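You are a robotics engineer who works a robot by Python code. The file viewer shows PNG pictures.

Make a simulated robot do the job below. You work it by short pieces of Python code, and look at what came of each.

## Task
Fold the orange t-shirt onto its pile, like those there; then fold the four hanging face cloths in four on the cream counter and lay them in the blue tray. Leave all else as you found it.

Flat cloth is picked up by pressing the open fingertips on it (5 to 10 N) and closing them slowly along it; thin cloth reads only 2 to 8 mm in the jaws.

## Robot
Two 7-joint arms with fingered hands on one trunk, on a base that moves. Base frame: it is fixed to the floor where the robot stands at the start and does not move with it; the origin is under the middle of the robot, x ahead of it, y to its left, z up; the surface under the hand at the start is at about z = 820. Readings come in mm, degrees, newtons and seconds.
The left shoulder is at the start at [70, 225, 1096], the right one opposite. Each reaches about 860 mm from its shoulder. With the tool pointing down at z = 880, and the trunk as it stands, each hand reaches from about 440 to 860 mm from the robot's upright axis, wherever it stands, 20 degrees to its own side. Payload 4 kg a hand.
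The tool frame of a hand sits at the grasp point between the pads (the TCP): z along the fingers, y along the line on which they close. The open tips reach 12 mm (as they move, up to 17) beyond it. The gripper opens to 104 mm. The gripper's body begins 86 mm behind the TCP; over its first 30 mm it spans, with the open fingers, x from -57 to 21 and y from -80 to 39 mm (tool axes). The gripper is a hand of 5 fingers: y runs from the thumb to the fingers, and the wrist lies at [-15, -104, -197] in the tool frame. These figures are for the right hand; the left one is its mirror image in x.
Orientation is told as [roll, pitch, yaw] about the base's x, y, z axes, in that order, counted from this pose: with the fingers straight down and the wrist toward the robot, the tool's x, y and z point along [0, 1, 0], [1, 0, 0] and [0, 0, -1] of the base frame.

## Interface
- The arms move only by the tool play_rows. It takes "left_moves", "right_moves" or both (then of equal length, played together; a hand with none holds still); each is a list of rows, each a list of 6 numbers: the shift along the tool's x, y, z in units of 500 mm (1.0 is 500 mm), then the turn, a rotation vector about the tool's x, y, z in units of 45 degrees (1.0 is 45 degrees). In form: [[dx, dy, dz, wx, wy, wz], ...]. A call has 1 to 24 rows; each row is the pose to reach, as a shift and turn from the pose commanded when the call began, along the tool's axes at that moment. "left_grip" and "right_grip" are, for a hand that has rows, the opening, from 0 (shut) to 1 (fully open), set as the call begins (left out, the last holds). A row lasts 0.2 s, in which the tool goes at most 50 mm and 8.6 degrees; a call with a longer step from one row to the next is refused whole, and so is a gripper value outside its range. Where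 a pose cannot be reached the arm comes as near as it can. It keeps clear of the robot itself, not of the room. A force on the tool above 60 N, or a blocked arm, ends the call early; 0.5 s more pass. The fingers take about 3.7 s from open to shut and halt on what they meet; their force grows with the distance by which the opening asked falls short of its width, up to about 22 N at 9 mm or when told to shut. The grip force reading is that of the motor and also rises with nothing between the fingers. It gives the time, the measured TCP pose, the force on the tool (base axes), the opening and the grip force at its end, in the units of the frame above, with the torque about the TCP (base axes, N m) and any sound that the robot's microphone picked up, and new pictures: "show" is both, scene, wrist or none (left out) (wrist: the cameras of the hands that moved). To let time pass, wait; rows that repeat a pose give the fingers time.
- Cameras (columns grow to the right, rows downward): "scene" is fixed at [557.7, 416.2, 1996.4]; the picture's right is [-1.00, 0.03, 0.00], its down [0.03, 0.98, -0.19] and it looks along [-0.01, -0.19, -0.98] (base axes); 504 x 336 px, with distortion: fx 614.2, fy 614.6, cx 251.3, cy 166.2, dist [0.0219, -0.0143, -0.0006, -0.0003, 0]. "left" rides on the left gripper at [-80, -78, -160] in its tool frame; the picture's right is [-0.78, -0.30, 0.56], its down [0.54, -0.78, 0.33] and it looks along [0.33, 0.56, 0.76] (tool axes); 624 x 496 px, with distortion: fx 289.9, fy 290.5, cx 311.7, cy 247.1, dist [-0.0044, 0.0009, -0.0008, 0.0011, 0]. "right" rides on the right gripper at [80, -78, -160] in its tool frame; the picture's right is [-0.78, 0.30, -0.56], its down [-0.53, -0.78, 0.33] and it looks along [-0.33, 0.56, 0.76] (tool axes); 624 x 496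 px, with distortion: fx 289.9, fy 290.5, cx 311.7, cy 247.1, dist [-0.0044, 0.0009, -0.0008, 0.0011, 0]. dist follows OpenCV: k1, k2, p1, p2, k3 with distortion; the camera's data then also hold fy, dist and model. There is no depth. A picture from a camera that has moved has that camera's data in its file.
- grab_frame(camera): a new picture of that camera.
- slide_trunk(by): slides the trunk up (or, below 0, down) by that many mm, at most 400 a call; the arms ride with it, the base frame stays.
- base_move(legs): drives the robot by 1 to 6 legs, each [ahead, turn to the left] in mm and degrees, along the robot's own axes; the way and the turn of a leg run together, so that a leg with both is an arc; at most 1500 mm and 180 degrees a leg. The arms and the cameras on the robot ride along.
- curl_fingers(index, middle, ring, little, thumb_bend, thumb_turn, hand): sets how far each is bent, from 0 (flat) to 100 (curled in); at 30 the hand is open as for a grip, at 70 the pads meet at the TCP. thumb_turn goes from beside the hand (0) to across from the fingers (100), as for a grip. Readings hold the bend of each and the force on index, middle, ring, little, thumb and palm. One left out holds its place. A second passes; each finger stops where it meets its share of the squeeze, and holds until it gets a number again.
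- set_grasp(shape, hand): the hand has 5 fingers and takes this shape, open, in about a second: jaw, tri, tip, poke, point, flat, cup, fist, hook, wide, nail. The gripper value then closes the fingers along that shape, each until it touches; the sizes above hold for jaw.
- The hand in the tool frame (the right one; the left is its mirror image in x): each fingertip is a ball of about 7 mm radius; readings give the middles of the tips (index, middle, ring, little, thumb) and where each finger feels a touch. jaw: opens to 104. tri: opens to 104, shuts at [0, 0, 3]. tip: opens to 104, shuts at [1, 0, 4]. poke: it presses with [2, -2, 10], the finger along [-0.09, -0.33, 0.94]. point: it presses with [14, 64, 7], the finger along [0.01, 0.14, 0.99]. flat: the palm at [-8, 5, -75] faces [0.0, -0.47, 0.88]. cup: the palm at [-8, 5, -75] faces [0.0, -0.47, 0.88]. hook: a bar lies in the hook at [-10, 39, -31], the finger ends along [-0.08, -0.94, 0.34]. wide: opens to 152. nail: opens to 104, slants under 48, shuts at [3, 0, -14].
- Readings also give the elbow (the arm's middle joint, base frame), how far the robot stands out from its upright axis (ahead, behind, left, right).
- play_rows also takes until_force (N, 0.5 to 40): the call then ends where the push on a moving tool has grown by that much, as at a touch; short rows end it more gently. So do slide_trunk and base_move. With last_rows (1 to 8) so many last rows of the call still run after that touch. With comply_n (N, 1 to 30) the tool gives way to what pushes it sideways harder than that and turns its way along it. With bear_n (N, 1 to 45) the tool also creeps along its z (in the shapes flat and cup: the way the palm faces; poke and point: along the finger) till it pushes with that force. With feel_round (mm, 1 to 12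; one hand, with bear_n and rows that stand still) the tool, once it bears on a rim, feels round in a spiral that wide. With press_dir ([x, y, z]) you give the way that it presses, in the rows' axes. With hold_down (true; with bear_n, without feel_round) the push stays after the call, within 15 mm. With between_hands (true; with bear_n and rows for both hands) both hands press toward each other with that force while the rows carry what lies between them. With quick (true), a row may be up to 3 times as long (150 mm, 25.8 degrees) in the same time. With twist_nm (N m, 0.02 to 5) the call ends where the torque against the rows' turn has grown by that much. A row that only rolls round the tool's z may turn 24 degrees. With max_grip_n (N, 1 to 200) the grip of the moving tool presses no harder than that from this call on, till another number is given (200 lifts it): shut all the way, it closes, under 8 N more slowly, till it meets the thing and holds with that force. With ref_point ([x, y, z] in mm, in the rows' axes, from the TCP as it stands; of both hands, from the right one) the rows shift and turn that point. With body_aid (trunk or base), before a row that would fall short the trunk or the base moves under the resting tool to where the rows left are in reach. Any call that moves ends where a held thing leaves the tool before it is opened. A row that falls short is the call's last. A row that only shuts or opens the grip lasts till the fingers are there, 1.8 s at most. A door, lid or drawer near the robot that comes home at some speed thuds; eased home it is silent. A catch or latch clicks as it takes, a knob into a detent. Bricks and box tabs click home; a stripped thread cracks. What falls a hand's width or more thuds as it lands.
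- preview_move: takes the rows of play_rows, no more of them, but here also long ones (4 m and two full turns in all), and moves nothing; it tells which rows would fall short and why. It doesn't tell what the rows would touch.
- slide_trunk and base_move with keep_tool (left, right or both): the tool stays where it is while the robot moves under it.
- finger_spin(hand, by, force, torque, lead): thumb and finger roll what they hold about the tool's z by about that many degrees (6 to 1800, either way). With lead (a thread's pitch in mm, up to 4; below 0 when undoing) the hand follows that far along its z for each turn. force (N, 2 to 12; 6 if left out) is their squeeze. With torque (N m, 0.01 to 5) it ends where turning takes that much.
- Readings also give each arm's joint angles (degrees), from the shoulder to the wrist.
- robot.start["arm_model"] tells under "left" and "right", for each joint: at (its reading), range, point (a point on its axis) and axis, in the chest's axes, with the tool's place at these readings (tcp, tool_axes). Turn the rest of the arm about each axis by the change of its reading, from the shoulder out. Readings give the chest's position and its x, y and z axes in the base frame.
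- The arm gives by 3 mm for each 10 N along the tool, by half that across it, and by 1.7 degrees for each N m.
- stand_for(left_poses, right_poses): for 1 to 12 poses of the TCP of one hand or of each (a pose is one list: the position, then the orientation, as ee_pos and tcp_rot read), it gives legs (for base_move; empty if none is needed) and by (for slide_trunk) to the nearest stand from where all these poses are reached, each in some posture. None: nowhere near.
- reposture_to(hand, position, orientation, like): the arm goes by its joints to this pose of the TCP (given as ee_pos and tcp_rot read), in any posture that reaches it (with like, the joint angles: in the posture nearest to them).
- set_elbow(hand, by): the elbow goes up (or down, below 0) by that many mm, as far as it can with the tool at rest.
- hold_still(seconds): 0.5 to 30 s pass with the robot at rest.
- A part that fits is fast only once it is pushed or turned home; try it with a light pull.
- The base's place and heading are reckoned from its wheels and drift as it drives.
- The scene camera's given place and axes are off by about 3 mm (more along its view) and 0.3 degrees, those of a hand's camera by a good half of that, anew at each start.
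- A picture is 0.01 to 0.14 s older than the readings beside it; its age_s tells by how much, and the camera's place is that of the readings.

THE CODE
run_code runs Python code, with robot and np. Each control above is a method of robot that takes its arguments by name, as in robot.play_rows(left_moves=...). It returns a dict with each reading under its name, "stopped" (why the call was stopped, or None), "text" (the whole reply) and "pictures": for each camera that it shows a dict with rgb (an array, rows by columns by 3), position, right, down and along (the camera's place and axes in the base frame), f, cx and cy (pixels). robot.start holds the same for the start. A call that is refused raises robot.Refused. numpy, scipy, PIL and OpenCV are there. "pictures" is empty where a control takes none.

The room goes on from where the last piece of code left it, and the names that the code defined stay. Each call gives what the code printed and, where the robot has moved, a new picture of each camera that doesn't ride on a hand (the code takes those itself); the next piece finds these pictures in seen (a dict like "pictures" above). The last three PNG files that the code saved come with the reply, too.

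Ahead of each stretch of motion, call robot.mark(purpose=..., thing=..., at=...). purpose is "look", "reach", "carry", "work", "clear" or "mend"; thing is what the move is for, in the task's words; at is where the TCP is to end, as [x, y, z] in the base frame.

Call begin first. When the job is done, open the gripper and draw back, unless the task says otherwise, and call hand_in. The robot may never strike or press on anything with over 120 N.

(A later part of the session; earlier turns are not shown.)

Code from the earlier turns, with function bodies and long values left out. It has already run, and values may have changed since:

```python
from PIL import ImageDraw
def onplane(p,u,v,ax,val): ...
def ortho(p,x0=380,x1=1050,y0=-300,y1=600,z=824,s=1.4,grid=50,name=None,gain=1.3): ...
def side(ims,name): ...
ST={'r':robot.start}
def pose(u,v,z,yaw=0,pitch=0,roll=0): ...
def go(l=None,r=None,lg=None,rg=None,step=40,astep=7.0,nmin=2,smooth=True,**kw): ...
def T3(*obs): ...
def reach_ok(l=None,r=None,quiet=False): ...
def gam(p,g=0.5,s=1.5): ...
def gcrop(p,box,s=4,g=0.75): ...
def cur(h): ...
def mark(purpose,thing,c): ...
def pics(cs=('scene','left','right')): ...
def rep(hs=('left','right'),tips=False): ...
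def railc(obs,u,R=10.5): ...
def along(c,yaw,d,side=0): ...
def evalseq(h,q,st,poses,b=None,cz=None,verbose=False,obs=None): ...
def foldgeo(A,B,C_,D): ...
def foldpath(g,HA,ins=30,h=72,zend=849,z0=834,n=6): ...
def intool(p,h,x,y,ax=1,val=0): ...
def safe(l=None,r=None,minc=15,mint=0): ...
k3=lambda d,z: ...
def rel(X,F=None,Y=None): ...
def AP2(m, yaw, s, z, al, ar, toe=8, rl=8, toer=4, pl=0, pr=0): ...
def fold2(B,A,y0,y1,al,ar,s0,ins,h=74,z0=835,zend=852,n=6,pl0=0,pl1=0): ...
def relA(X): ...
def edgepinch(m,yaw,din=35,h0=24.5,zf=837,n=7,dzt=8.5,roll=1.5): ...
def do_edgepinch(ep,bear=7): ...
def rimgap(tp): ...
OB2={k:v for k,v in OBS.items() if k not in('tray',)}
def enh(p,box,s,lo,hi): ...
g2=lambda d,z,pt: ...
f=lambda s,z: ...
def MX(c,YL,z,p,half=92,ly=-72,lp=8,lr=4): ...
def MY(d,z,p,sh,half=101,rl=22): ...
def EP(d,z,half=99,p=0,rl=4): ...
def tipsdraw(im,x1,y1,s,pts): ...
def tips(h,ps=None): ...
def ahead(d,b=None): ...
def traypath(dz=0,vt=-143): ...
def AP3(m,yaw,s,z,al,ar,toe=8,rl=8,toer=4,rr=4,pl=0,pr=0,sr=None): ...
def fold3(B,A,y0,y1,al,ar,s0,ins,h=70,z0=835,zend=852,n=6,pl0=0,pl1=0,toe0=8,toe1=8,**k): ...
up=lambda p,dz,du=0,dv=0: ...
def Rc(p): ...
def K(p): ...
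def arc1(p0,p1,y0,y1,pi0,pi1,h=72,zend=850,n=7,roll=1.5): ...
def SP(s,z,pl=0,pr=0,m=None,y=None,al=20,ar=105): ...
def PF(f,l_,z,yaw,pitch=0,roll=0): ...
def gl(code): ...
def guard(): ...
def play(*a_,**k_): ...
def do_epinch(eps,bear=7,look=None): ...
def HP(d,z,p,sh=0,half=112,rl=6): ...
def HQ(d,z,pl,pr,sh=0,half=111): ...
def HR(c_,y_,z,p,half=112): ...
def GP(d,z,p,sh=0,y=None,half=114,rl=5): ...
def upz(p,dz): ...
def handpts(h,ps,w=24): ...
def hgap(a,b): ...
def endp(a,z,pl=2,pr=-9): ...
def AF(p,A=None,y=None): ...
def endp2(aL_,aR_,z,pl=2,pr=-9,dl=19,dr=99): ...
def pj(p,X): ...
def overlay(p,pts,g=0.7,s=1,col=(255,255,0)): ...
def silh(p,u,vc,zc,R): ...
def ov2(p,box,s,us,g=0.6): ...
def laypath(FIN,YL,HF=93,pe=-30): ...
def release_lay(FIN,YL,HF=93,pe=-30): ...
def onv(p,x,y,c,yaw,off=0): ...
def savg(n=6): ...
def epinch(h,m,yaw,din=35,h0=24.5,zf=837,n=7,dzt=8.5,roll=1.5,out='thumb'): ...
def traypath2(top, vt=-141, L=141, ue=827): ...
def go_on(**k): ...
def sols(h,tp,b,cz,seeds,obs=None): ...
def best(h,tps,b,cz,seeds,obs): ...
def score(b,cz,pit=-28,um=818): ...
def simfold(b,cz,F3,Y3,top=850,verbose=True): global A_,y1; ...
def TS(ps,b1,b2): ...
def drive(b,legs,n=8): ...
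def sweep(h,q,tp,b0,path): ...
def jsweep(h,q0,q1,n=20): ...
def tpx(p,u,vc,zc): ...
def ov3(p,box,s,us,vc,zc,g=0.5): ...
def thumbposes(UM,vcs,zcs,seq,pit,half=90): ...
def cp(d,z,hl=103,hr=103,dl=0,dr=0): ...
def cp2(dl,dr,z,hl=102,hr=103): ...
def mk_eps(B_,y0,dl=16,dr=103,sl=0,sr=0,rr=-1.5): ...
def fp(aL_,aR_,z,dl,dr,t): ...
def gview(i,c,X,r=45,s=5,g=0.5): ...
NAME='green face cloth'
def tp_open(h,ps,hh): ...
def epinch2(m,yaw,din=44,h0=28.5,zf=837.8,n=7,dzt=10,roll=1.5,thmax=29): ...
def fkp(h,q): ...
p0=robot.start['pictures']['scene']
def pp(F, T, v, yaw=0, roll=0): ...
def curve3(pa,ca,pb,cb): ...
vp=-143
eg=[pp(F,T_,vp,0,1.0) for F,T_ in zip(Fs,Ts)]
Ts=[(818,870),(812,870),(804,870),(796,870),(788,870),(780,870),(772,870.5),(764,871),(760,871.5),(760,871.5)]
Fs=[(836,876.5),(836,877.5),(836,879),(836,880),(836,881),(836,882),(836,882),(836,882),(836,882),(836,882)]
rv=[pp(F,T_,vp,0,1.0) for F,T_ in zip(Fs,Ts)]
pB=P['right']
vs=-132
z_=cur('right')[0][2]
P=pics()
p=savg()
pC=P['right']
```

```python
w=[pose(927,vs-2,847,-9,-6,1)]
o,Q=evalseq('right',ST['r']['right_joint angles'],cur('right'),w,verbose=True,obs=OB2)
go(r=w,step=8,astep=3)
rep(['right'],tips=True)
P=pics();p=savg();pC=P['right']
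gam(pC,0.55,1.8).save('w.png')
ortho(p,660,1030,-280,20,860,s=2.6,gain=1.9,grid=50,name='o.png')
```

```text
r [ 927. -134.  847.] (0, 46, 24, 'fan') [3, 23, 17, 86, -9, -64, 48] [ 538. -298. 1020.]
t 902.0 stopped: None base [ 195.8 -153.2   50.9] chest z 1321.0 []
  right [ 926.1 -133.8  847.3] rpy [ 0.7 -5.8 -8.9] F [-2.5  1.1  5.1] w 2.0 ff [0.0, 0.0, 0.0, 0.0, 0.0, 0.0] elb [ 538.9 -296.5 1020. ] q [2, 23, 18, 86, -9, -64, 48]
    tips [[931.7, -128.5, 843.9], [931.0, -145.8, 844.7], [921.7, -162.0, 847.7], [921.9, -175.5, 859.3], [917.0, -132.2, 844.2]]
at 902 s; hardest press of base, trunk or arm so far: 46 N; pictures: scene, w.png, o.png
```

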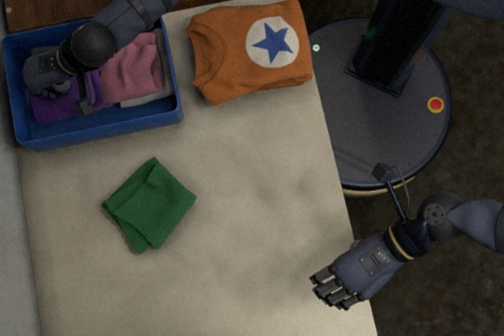

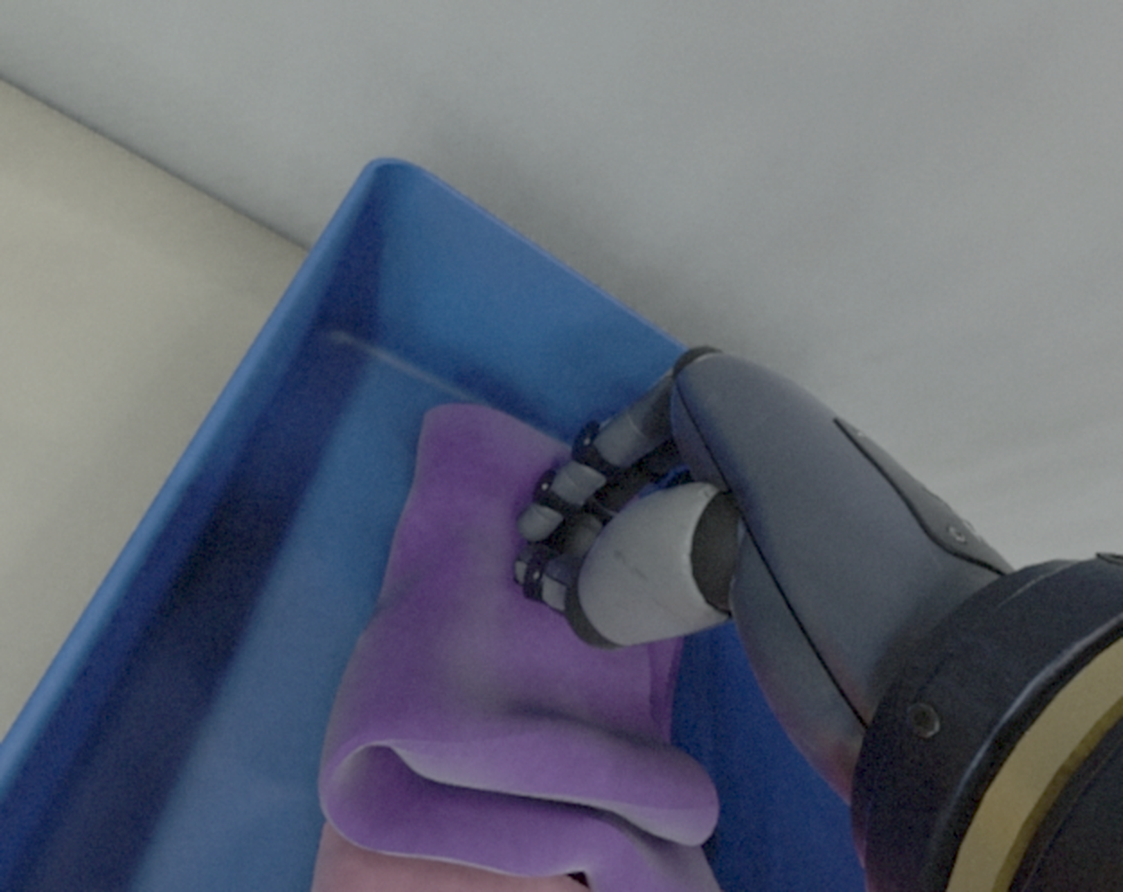

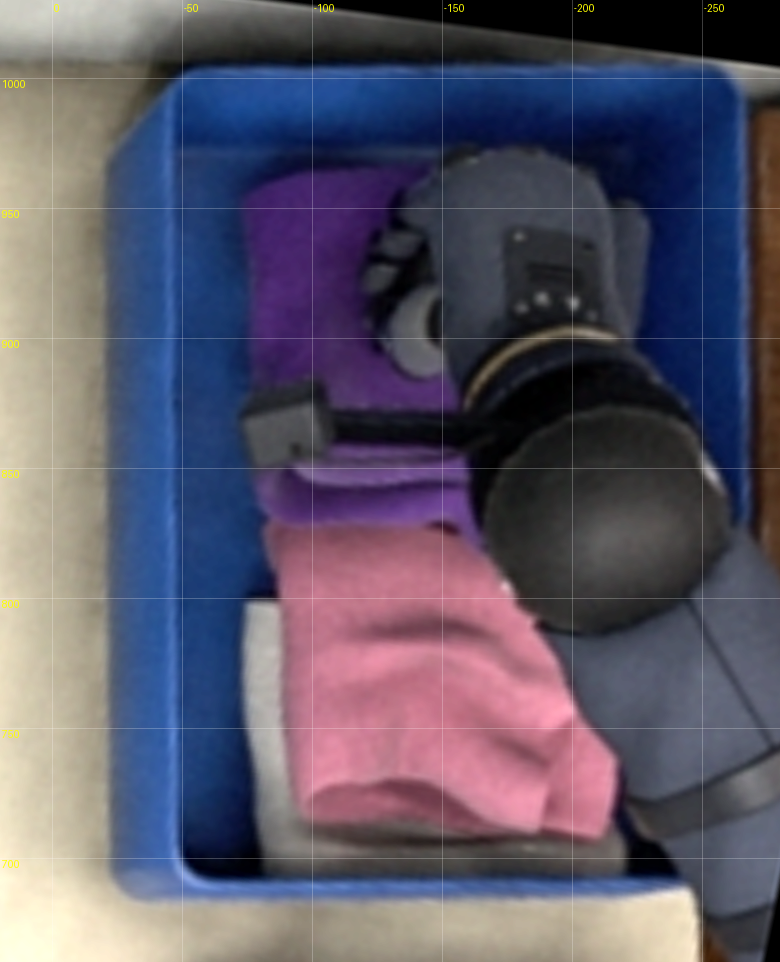

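```python
side([ortho(p0,660,1040,-280,20,916,s=2.4,gain=1.9,grid=20),ortho(p,660,1040,-280,20,916,s=2.4,gain=1.9,grid=20)],'o2.png')
print('rim far-left corner',onplane(pC,385/1.8,165/1.8,2,916),'rim far',onplane(pC,600/1.8,290/1.8,2,916))
print('floor far-left',onplane(pC,335/1.8,335/1.8,2,824),onplane(pC,450/1.8,390/1.8,2,824))
print('back wall line',onplane(pC,100/1.8,135/1.8,2,821),onplane(pC,300/1.8,245/1.8,2,821))
print('purple hem',onplane(pC,465/1.8,405/1.8,2,845),onplane(pC,550/1.8,437/1.8,2,845))
```

```text
rim far-left corner [966.  -33.4 916. ] rim far [973.5 -98.6 916. ]
floor far-left [986.2 -38.6 824. ] [987.6 -88.2 824. ]
back wall line [1021.9   58.6  821. ] [1022.7  -11.4  821. ]
purple hem [967.4 -90.  845. ] [ 972.2 -128.9  845. ]
at 902 s; hardest press of base, trunk or arm so far: 46 N; pictures: o2.png
```

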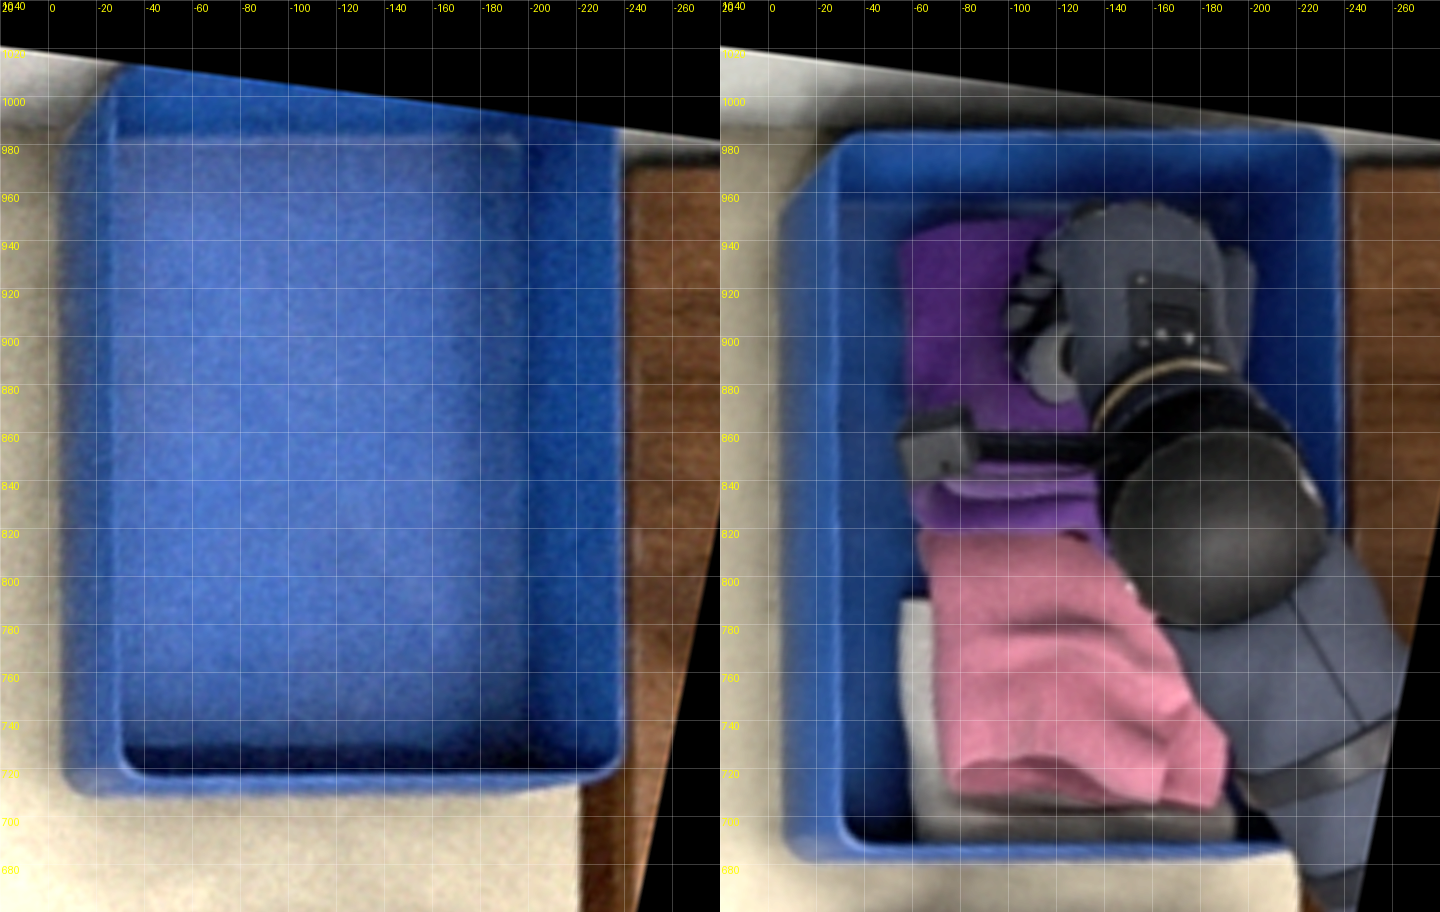

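```python
w=[pose(936,vs-2,847,-10,-8,1)]
w2=[pose(938,vs-2,868,-8,-12,1),pose(946,-136,896,-3,-26,1),pose(962,-136,900,0,-38,0)]
w3=[pose(993,-136,900,0,-38,0)]
o,Q=evalseq('right',ST['r']['right_joint angles'],cur('right'),w+w2+w3,verbose=True,obs=OB2)
if reach_ok(None,w+w2+w3):
    go(r=w,step=6)
    mark('mend','blue tray',w3[0])
    go_on(r=w2,step=22)
    rep(['right'],tips=True)
    go(r=w3,step=8,until_force=8)
    rep(['right'],tips=True)
    P=pics();p=savg();pC=P['right']
    gam(pC,0.55,1.8).save('w.png')
    ortho(p,660,1040,-280,20,916,s=2.4,gain=1.9,grid=20,name='o.png')
```

```text
r [ 936. -134.  847.] (0, 45, 36, 'fan') [4, 22, 17, 85, -12, -62, 50] [ 540. -293. 1019.]
   r [ 938. -134.  868.] (0, 45, 37, 'fan') [2, 23, 17, 89, -14, -61, 50] [ 534. -302. 1019.]
   r [ 946. -136.  896.] (0, 44, 35, 'fan') [-4, 21, 17, 94, -25, -49, 55] [ 511. -323. 1015.]
   r [ 962. -136.  900.] (0, 40, 40, 'fan') [-4, 17, 19, 89, -45, -35, 67] [ 492. -310. 1007.]
   r [ 993. -136.  900.] (0, 42, 33, 'fan') [0, 20, 19, 83, -44, -33, 67] [ 518. -301. 1013.]
STOP stopped in row 4 (right hand): the held thing left the tool; the commanded pose is now the measured one
t 905.4 stopped: None base [ 195.8 -153.2   50.9] chest z 1320.9 []
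  right [ 961.8 -135.8  900. ] rpy [  0.  -37.9  -0.1] F [-0.4  0.2  2.2] w 7.1 ff [0.0, 0.1, 0.1, 0.0, 0.0, 0.1] elb [ 489.6 -305.8 1006. ] q [-5, 16, 21, 89, -44, -35, 66]
    tips [[973.4, -130.5, 904.2], [973.0, -146.9, 903.0], [970.1, -163.5, 906.6], [963.9, -179.1, 917.8], [954.9, -136.1, 890.7]]
t 907.2 stopped: None base [ 195.8 -153.2   50.9] chest z 1320.9 []
  right [ 993.3 -136.2  899.7] rpy [  0.  -37.9  -0.2] F [-2.7  0.9  2. ] w 7.8 ff [0.1, 0.4, 0.0, 0.0, 0.0, 0.0] elb [ 515.4 -296.3 1011. ] q [0, 19, 21, 83, -44, -33, 65]
    tips [[1004.9, -130.9, 903.9], [1004.5, -147.3, 902.7], [1001.5, -163.9, 906.3], [995.4, -179.5, 917.5], [986.4, -136.4, 890.4]]
at 907 s; hardest press of base, trunk or arm so far: 46 N; pictures: scene, w.png, o.png
```

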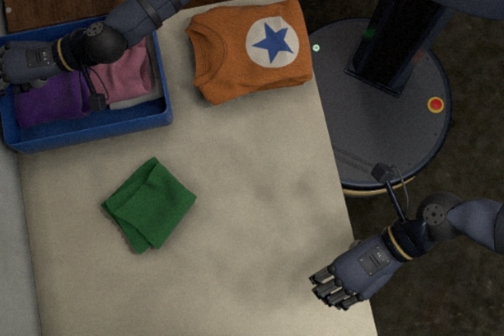

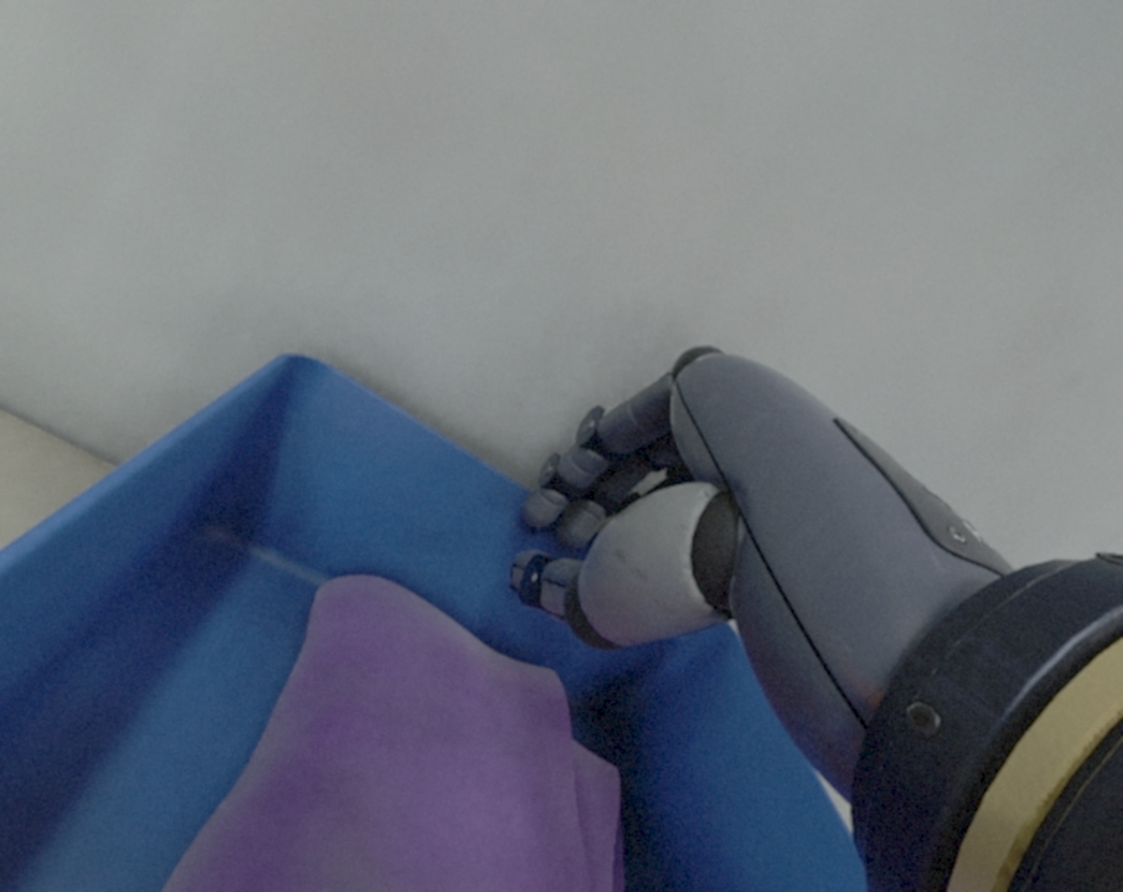

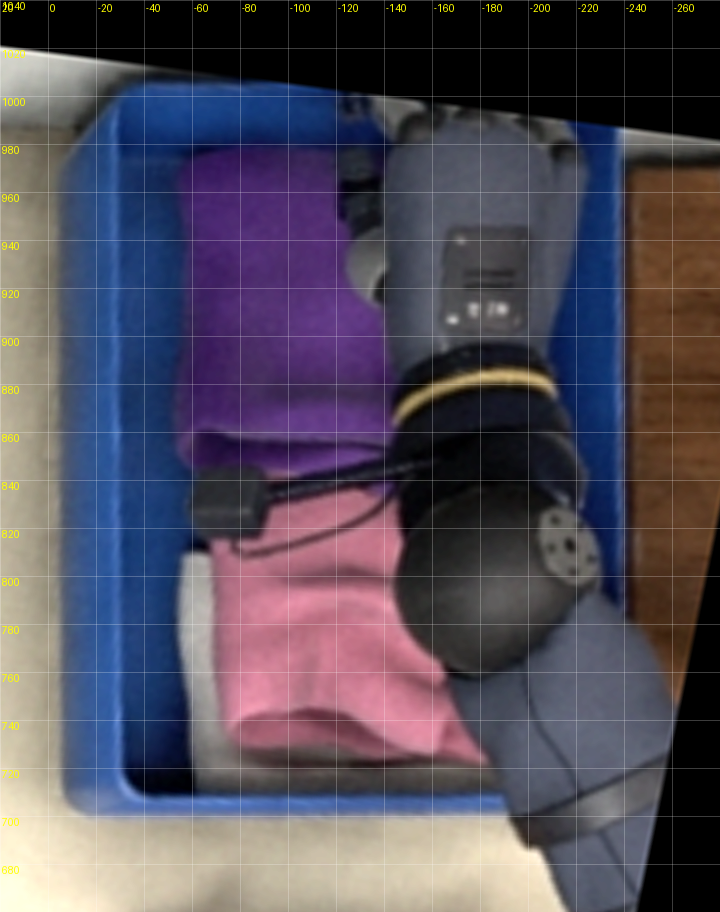

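```python
w=[pose(965,-136,915,0,-32,0),pose(900,-138,935,0,-14,0),pose(835,-140,928,0,0,0)]
o,Q=evalseq('right',ST['r']['right_joint angles'],cur('right'),w,verbose=True,obs=OB2)
if reach_ok(None,w):
    mark('mend','pink face cloth',w[-1])
    go(r=w,step=36)
    rep(['right'],tips=True)
    P=pics();p=savg();pD=P['right']
    gam(pD,0.55,1.8).save('w.png')
    ortho(p,660,1030,-280,20,860,s=2.6,gain=1.9,grid=50,name='o.png')
```

```text
r [ 965. -136.  915.] (0, 43, 31, 'fan') [-4, 22, 18, 93, -29, -43, 56] [ 513. -323. 1016.]
   r [ 900. -138.  935.] (0, 37, 26, 'fan') [-7, 26, 19, 107, -6, -69, 44] [ 522. -350. 1028.]
   r [ 835. -140.  928.] (0, 30, 29, 'fan') [-9, 26, 20, 114, 4, -84, 41] [ 514. -354. 1026.]
t 909.1 stopped: None base [ 195.8 -153.2   50.9] chest z 1320.7 []
  right [ 834.4 -140.6  927.6] rpy [ 0.  -0.1  0.4] F [1.8 1.1 0. ] w 7.5 ff [0.0, 0.0, 0.0, 0.0, 0.0, 0.0] elb [ 514.3 -359.6 1030. ] q [-10, 26, 20, 115, 5, -84, 42]
    tips [[846.0, -135.2, 923.8], [845.2, -151.6, 923.1], [847.2, -168.1, 927.9], [847.4, -183.8, 940.3], [823.2, -140.9, 924.5]]
at 909 s; hardest press of base, trunk or arm so far: 46 N; pictures: scene, w.png, o.png
```

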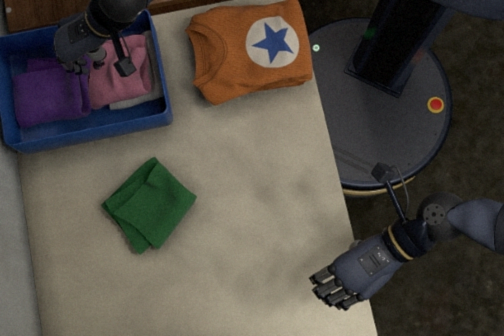

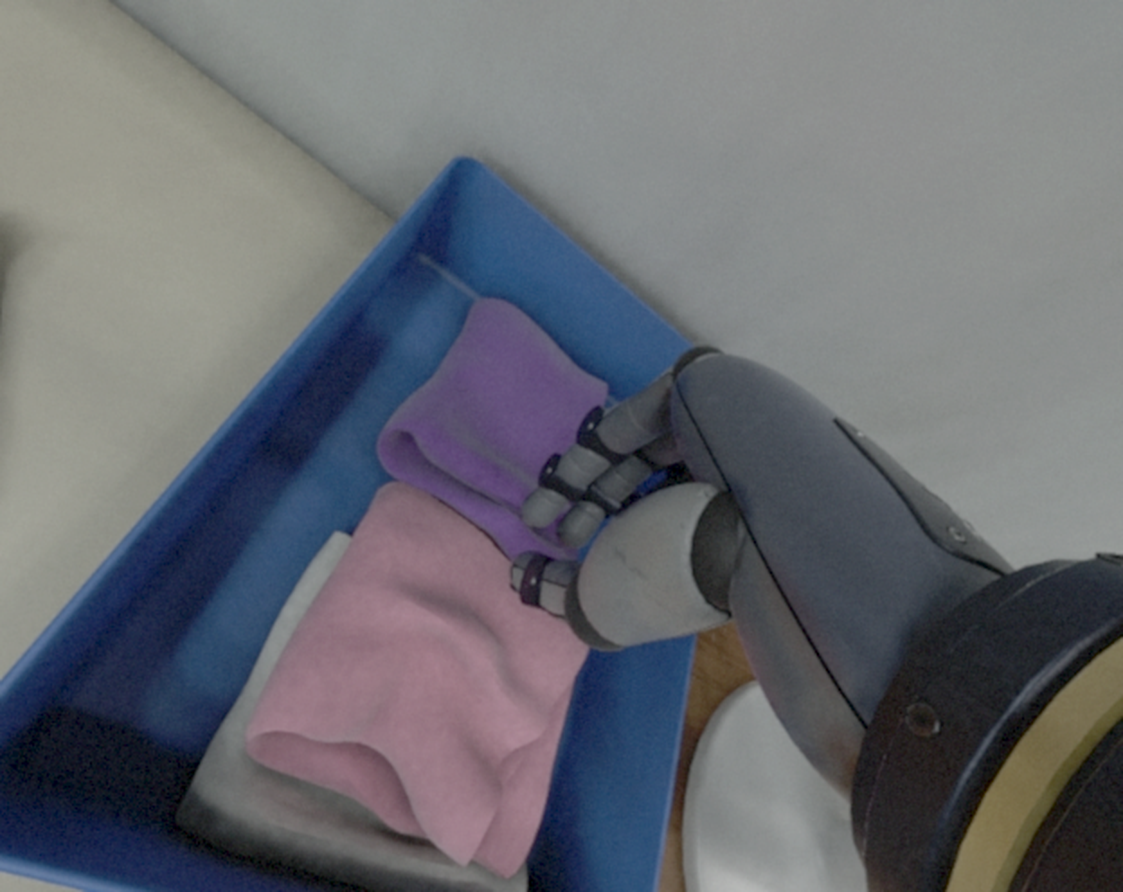

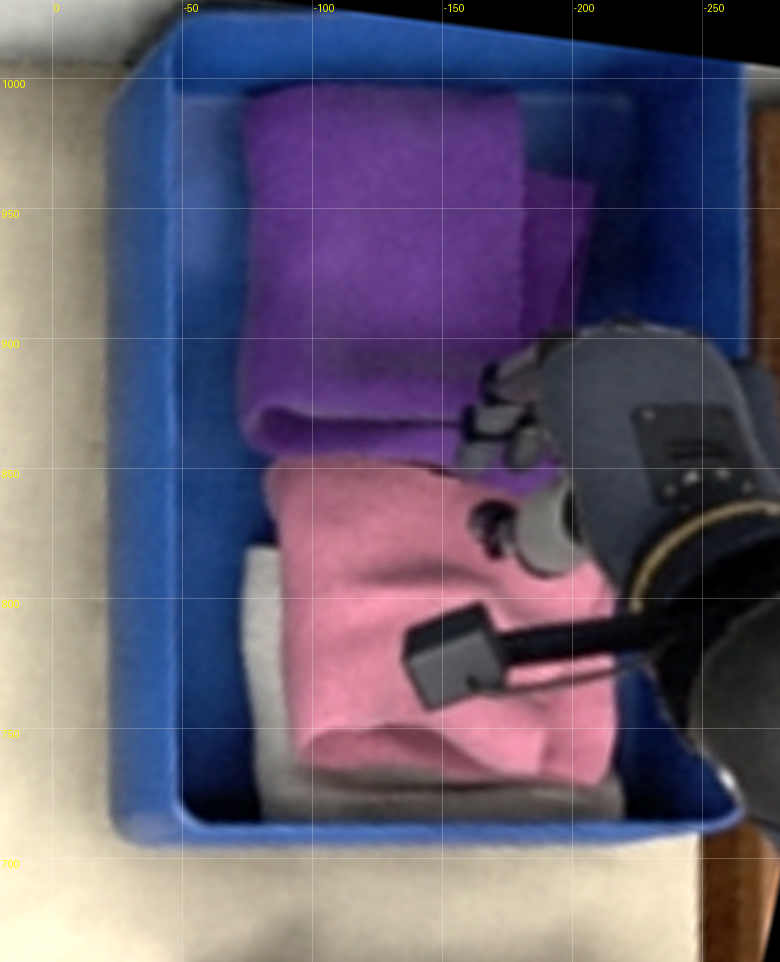

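```python
for t in tips('right'): print(t, pj(p,t))
im=gcrop(p,(40,20,140,110),9,0.6);d=ImageDraw.Draw(im)
for t in tips('right'):
    x,y=np.ravel(pj(p,t))[:2];x=(x-40+.5)*9;y=(y-20+.5)*9;d.ellipse([x-30,y-30,x+30,y+30],outline=(255,0,0))
im.save('z.png')
ortho(p,660,900,0,240,836,s=3.6,gain=1.7,grid=20,name='o.png')
```

```text
[ 846.  -135.2  923.8] [[82.2 71.4]]
[ 845.2 -151.6  923.1] [[81.4 63.1]]
[ 847.2 -168.1  927.9] [[78.2 54. ]]
[ 847.4 -183.8  940.3] [[74.8 43.5]]
[ 823.2 -140.9  924.5] [[94.  65.9]]
at 909 s; hardest press of base, trunk or arm so far: 46 N; pictures: z.png, o.png
```

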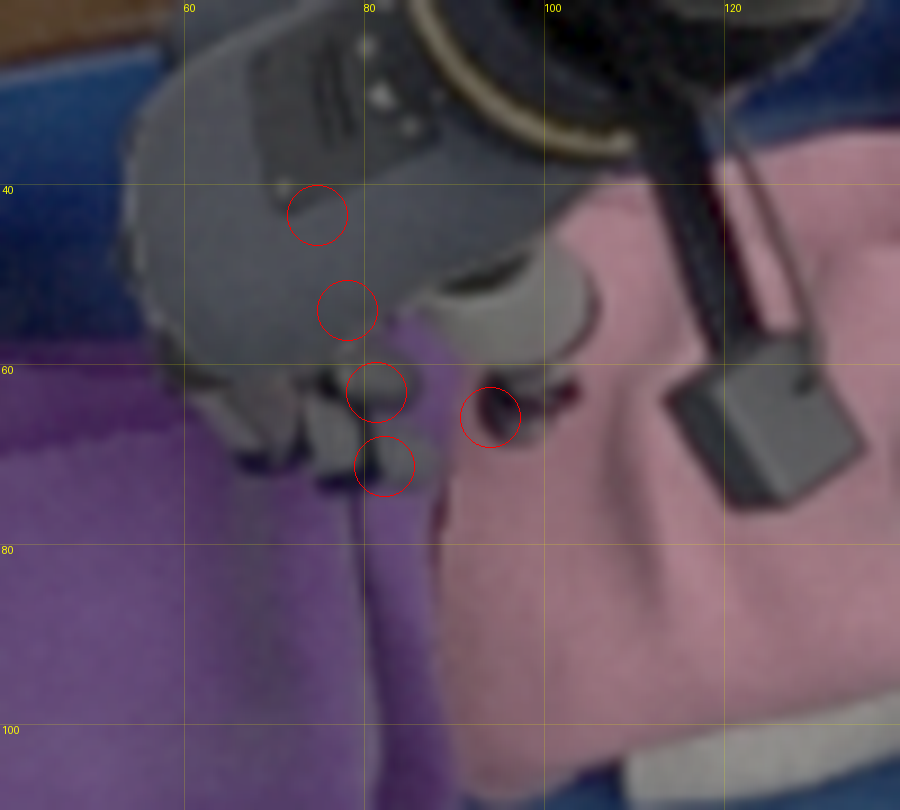

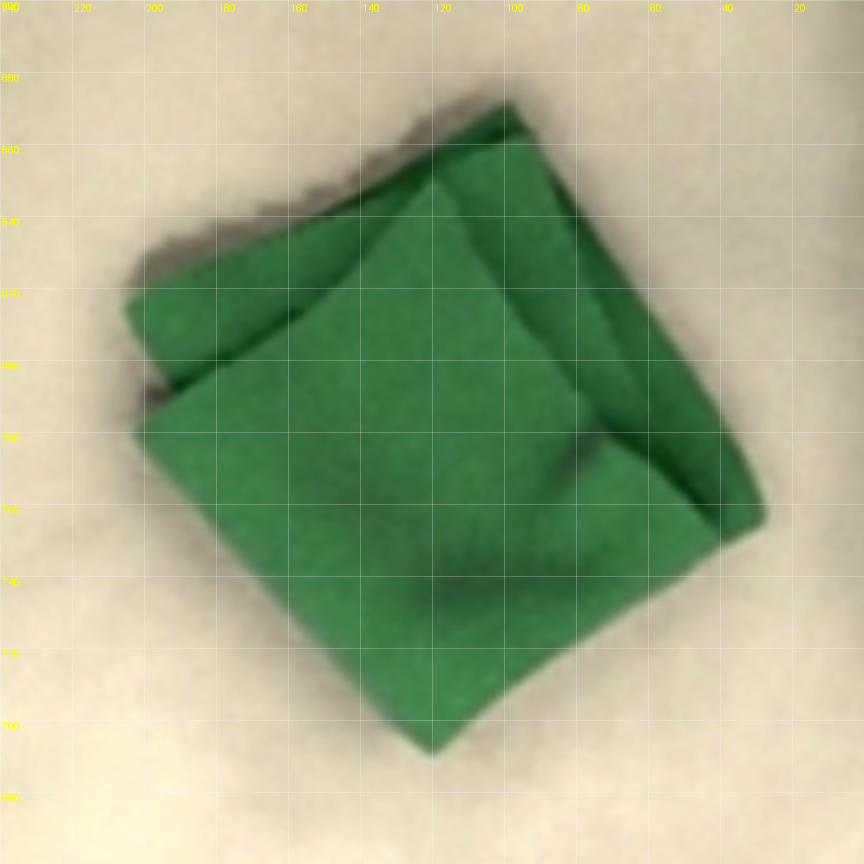

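```python
m=(726,77);ym=35
ep=epinch2(m,ym,thmax=31)
w=[pose(805,-105,962,6,-4,0),pose(765,-10,965,18,-7,1),pose(742,68,925,30,-9,1.5),upz(ep[0],36)]
o,Q=evalseq('right',ST['r']['right_joint angles'],cur('right'),w+[ep[0],ep[-1]],verbose=True)
if reach_ok(None,w+ep[:8]):
    mark('mend',NAME,ep[0])
    go(r=w,rg=0.41,step=42)
    rep(['right'],tips=True)
    P=pics();p=savg()
    gam(P['right'],0.6,1.6).save('w.png')
    pts=tp_open('right',ep[0],28.5)
    side([tipsdraw(ortho(x,660,900,0,240,834,s=3,gain=1.7,grid=20),900,240,3,pts) for x in (p,P['right'])],'o2.png')
```

```text
r [ 805. -105.  962.] (0, 21, 41, 'fan') [-9, 26, 15, 123, 2, -87, 42] [ 513. -356. 1027.]
   r [765. -10. 965.] (0, 20, 64, 'torso') [-2, 23, 1, 123, -3, -85, 40] [ 520. -317. 1016.]
   r [742.  68. 925.] (0, 22, 57, 'torso') [2, 20, -9, 114, -5, -73, 38] [ 519. -289. 1011.]
   r [739.  86. 872.] (0, 33, 49, 'tray') [1, 20, -12, 105, -6, -60, 37] [ 513. -292. 1009.]
   r [739.  86. 836.] (0, 42, 28, 'tray') [0, 19, -13, 99, -8, -54, 39] [ 505. -290. 1007.]
   r [755.  97. 835.] (0, 32, 4, 'pile') [-7, 9, -6, 93, -39, -27, 53] [ 440. -285.  994.]
t 911.4 stopped: None base [ 195.8 -153.1   50.9] chest z 1321.1 []
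  right [739.7  85.7 871.7] rpy [  1.2 -10.2  35. ] F [-0.3  1.4  1.2] w 41.8 ff [0.0, 0.0, 0.1, 0.0, 0.1, 0.1] elb [ 514.3 -291.9 1010. ] q [0, 20, -12, 105, -6, -60, 38]
    tips [[759.3, 106.4, 873.1], [770.5, 92.5, 872.4], [778.6, 80.4, 876.1], [788.4, 66.5, 888.0], [715.8, 69.6, 863.8]]
at 911 s; hardest press of base, trunk or arm so far: 46 N; pictures: scene, w.png, o2.png
```

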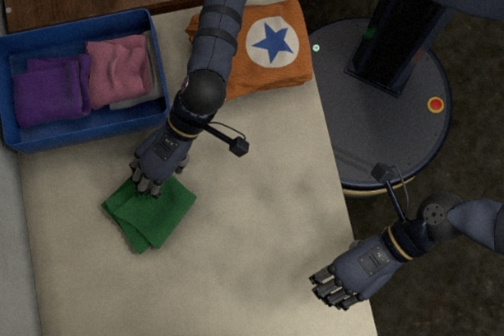

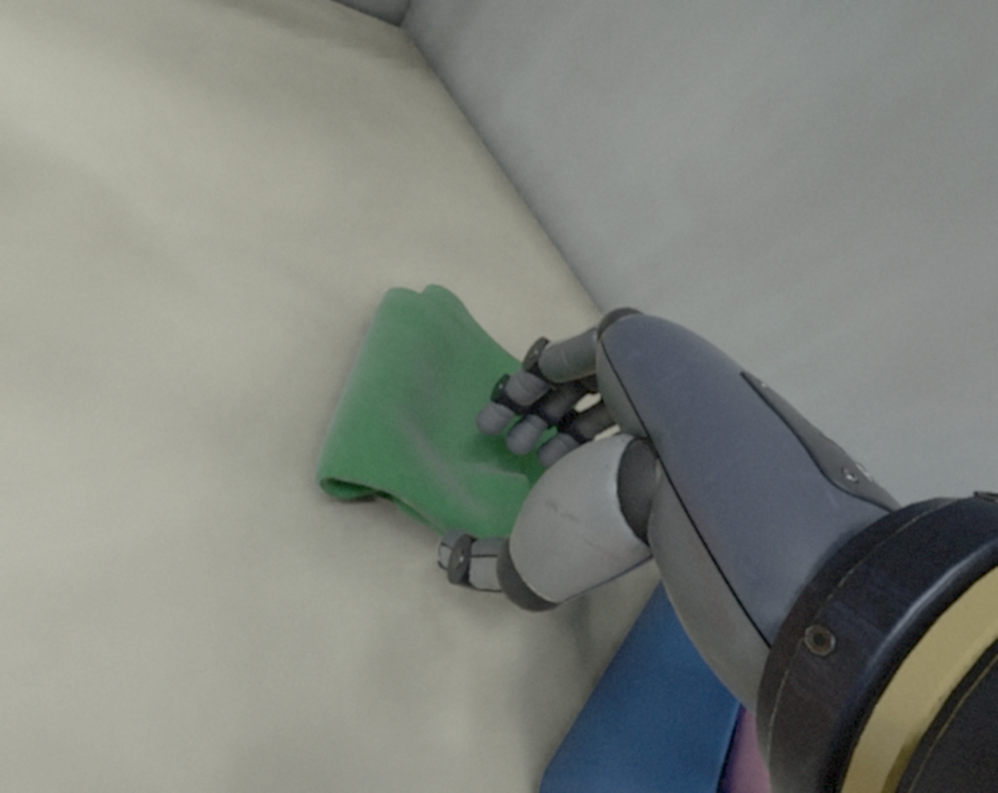

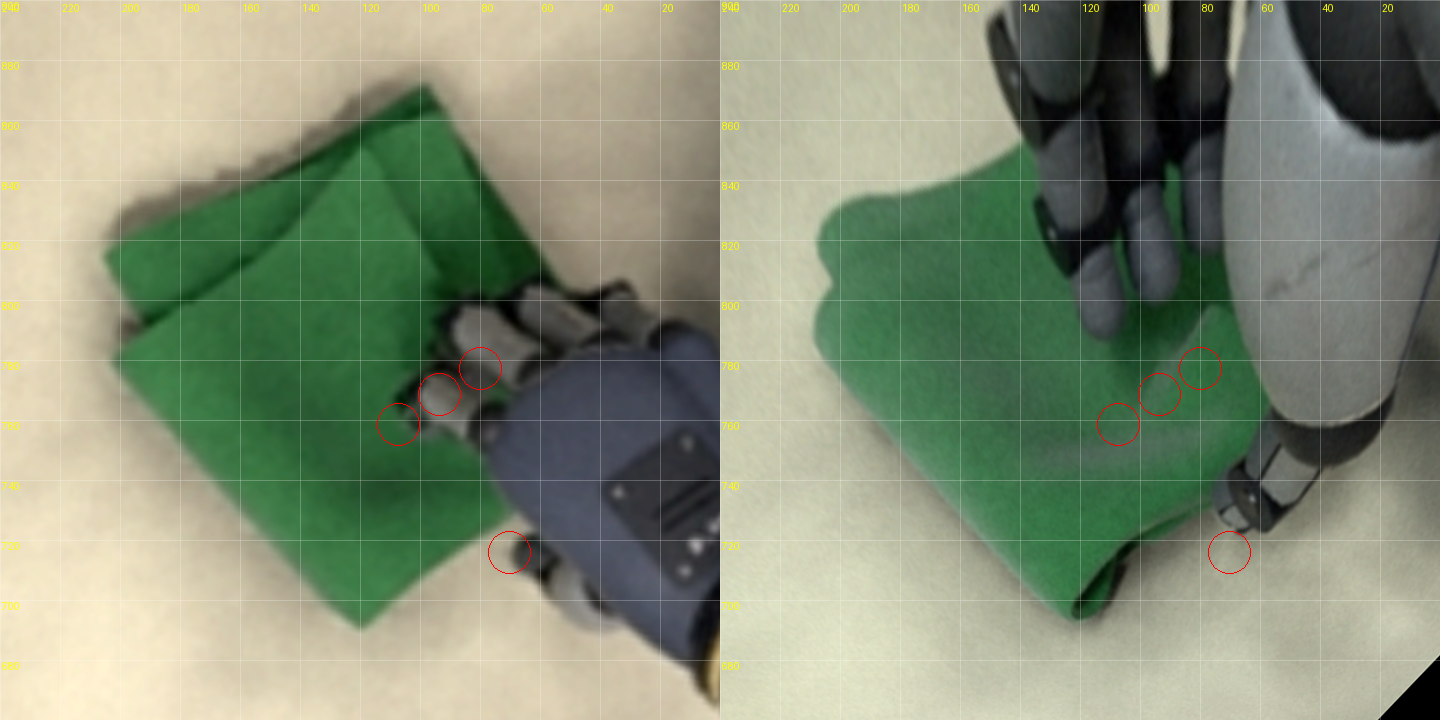

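```python
ep=epinch2(along(m,ym,3),ym,thmax=27.5)
o,Q=evalseq('right',ST['r']['right_joint angles'],cur('right'),[ep[0],ep[-1]],verbose=True)
do_epinch({'right':ep})
c0=cur('right')[0]
go(r=pose(*along(c0,ym,5),c0[2]+42,ym,-29,1.5),step=16)
rep(['right'],tips=True)
P=pics();p=savg()
gcrop(P['right'],(190,220,380,420),4.5,0.5).save('z.png')
ortho(p,660,900,0,240,836,s=3,gain=1.7,grid=20,name='o.png')
```

```text
r [741.  88. 836.] (0, 42, 29, 'tray') [0, 19, -13, 99, -8, -54, 39] [ 508. -289. 1007.]
   r [757.  99. 835.] (0, 35, 15, 'pile') [-5, 12, -8, 94, -32, -32, 50] [ 459. -288.  997.]
t 913.2 stopped: None base [ 195.8 -153.2   50.9] chest z 1321.2 []
  right [740.6  87.8 837.4] rpy [  1.9 -10.5  34.7] F [-1.4 -0.3  5.2] w 41.8 ff [0.1, 0.1, 0.0, 0.0, 0.1, 0.0] elb [ 505.7 -288.9 1007. ] q [0, 19, -12, 99, -8, -54, 39]
    tips [[760.3, 108.3, 839.0], [770.4, 94.5, 838.3], [779.6, 82.3, 841.7], [789.4, 68.2, 853.3], [716.8, 71.8, 829.3]]
t 915.7 stopped: None base [ 195.8 -153.1   50.9] chest z 1321.1 []
  right [756.3  99.5 840.1] rpy [  1.5 -27.7  35.4] F [0.4 3.2 9.2] w 0.7 ff [0.0, 0.0, 0.0, 0.0, 0.1, 0.0] elb [ 458.9 -287.5  997.1] q [-6, 12, -8, 95, -31, -32, 49]
    tips [[760.6, 108.8, 839.1], [771.9, 94.5, 839.5], [775.6, 78.7, 840.6], [780.3, 62.2, 850.8], [748.4, 92.8, 831.2]]
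t 917.0 stopped: None base [ 195.8 -153.2   50.9] chest z 1321.1 []
  right [761.2 101.9 877.2] rpy [  1.3 -28.4  34.9] F [-0.   1.   0.9] w 0.0 ff [0.0, 0.1, 0.1, 0.0, 0.0, 0.0] elb [ 467.2 -291.5  999. ] q [-5, 14, -8, 101, -27, -38, 46]
    tips [[765.3, 111.6, 876.5], [776.1, 97.1, 875.1], [776.7, 79.4, 876.9], [782.4, 64.0, 886.3], [753.8, 97.6, 869.0]]
at 918 s; hardest press of base, trunk or arm so far: 46 N; pictures: scene, z.png, o.png
```

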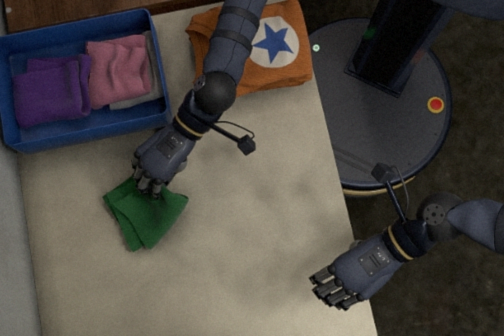

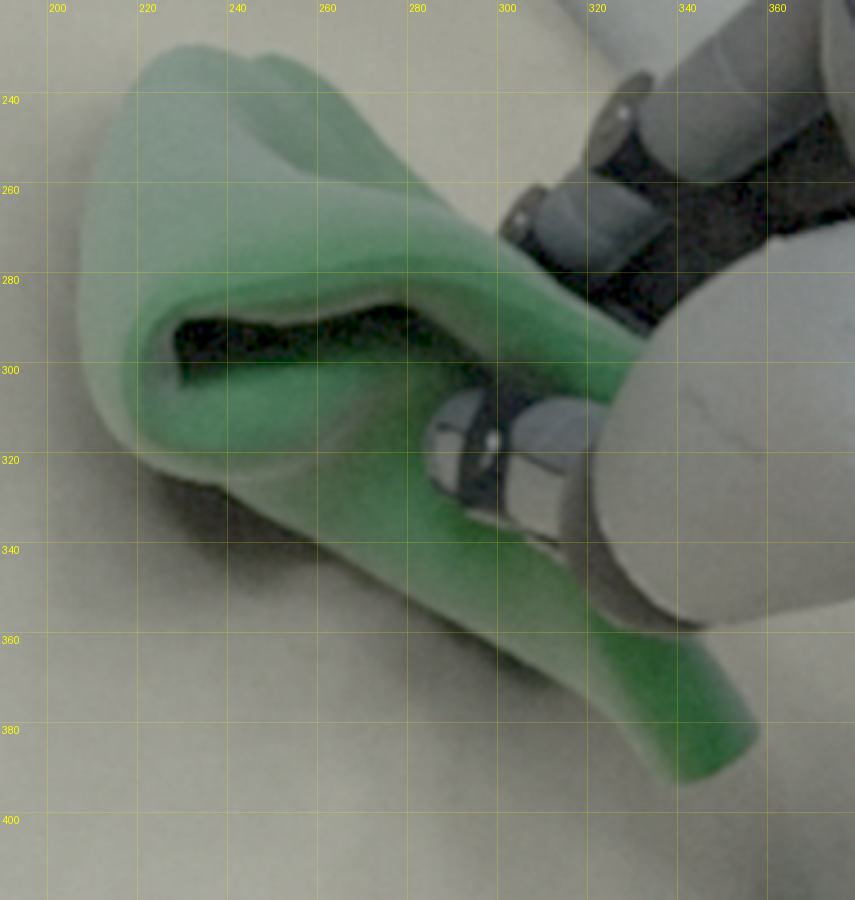

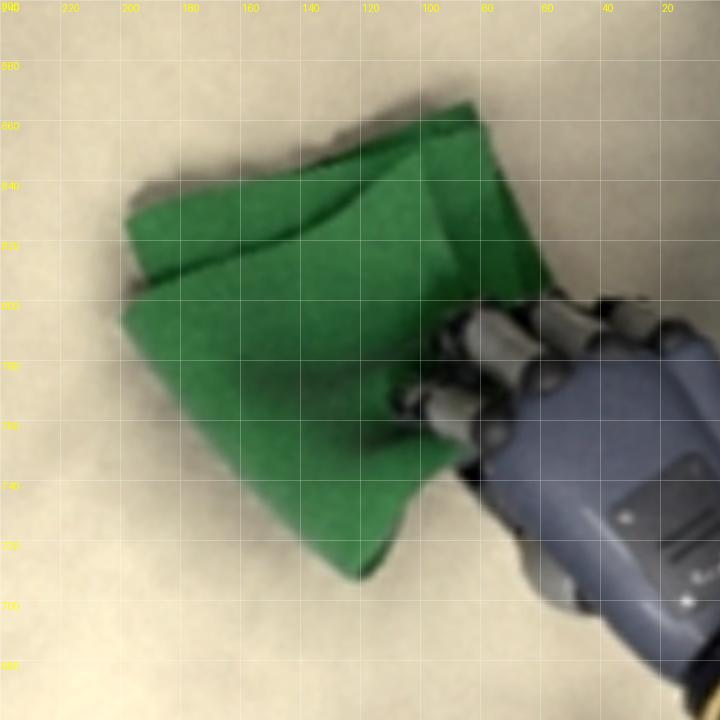

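```python
w=[pose(785,115,935,35,-33,1.5),pose(812,112,985,31,-35,1),pose(830,85,1030,24,-36,0.5)]
if safe(None,w,minc=8,mint=-10):
    go(r=w,step=32)
    rep(['right'],tips=True)
    P=pics();p=savg()
    side([gam(P['left'],0.7,1.3),gam(P['right'],0.6,1.3)],'w.png')
    gcrop(p,(50,120,170,240),7,0.6).save('z.png')
```

```text
right end q [5, 16, -4, 114, -26, -57, 41] elb [ 512. -260. 1006.] err 0 {}
t 919.5 stopped: None base [ 195.8 -153.2   50.9] chest z 1321.2 []
  right [ 829.9   84.3 1029.8] rpy [  0.7 -36.2  23.9] F [-1.5  0.6  0.7] w 0.0 ff [0.1, 0.0, 0.0, 0.0, 0.1, 0.0] elb [ 511.3 -260.5 1006. ] q [4, 16, -3, 114, -26, -56, 41]
    tips [[834.8, 95.3, 1030.5], [842.6, 76.7, 1028.9], [840.7, 59.2, 1029.7], [842.2, 42.6, 1038.6], [822.9, 81.9, 1020.5]]
at 921 s; hardest press of base, trunk or arm so far: 46 N; pictures: scene, w.png, z.png
```

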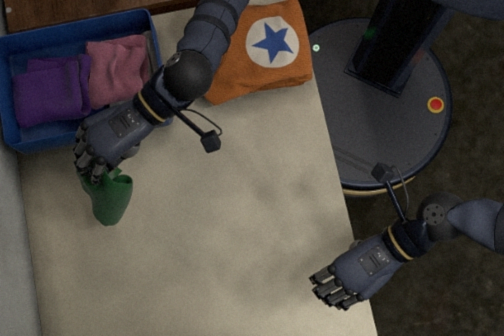

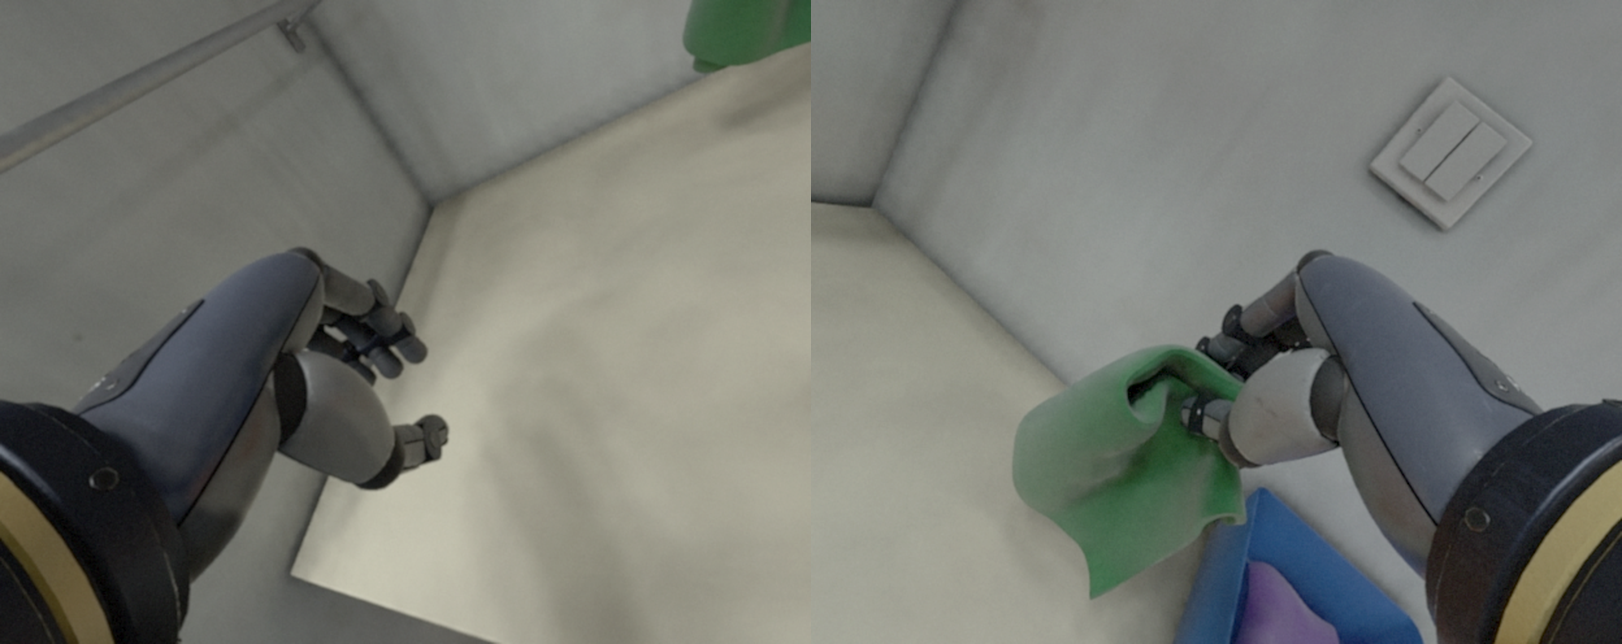

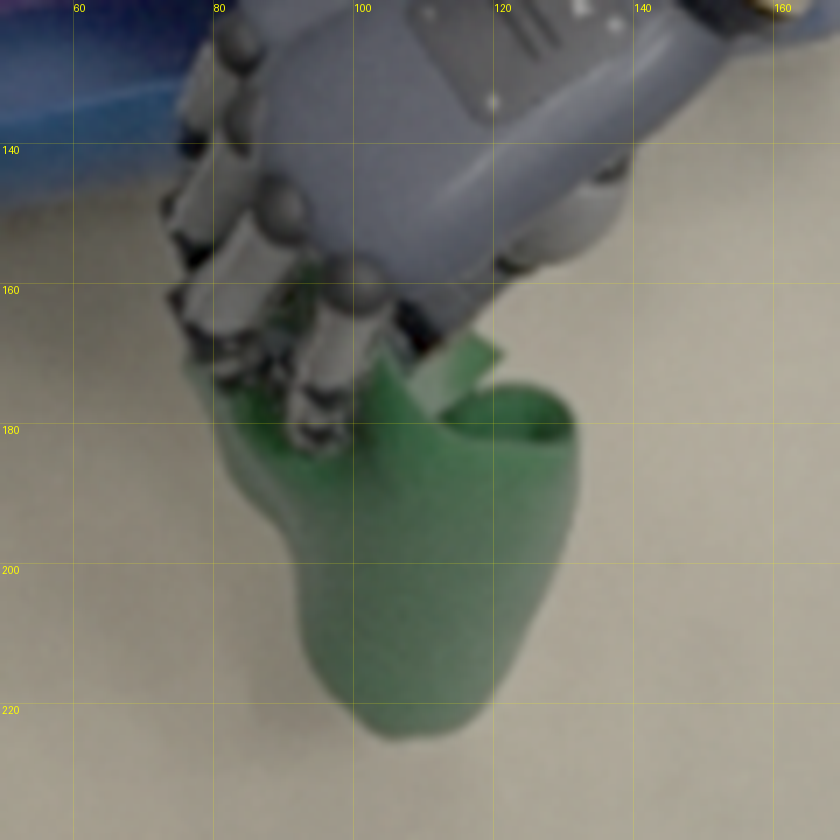

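```python
c0=cur('right')[0]
for nm,o_ in (('far-right',((P['right'],279/1.3,598/1.3),(p,121,170))),('far-left',((P['left'],703/1.3,70/1.3),(p,106,224))),('near-right',((P['right'],432/1.3,522/1.3),(p,90,135)))):
    X,e=T3(*o_);print(nm,X,e,AF(X,tuple(c0[:2]),24),round(X[2]-c0[2]))
```

```text
far-right [812.3  55.  893.1] [1.2, 1.2] (np.float64(-28.0), np.float64(-19.6)) -137
far-left [853.  145.1 902.6] [1.9, 1.9] (np.float64(45.9), np.float64(46.1)) -127
near-right [840.1  11.3 979.6] [8.0, 8.0] (np.float64(-20.3), np.float64(-70.8)) -50
at 921 s; hardest press of base, trunk or arm so far: 46 N; pictures: none, as the robot has not moved
```

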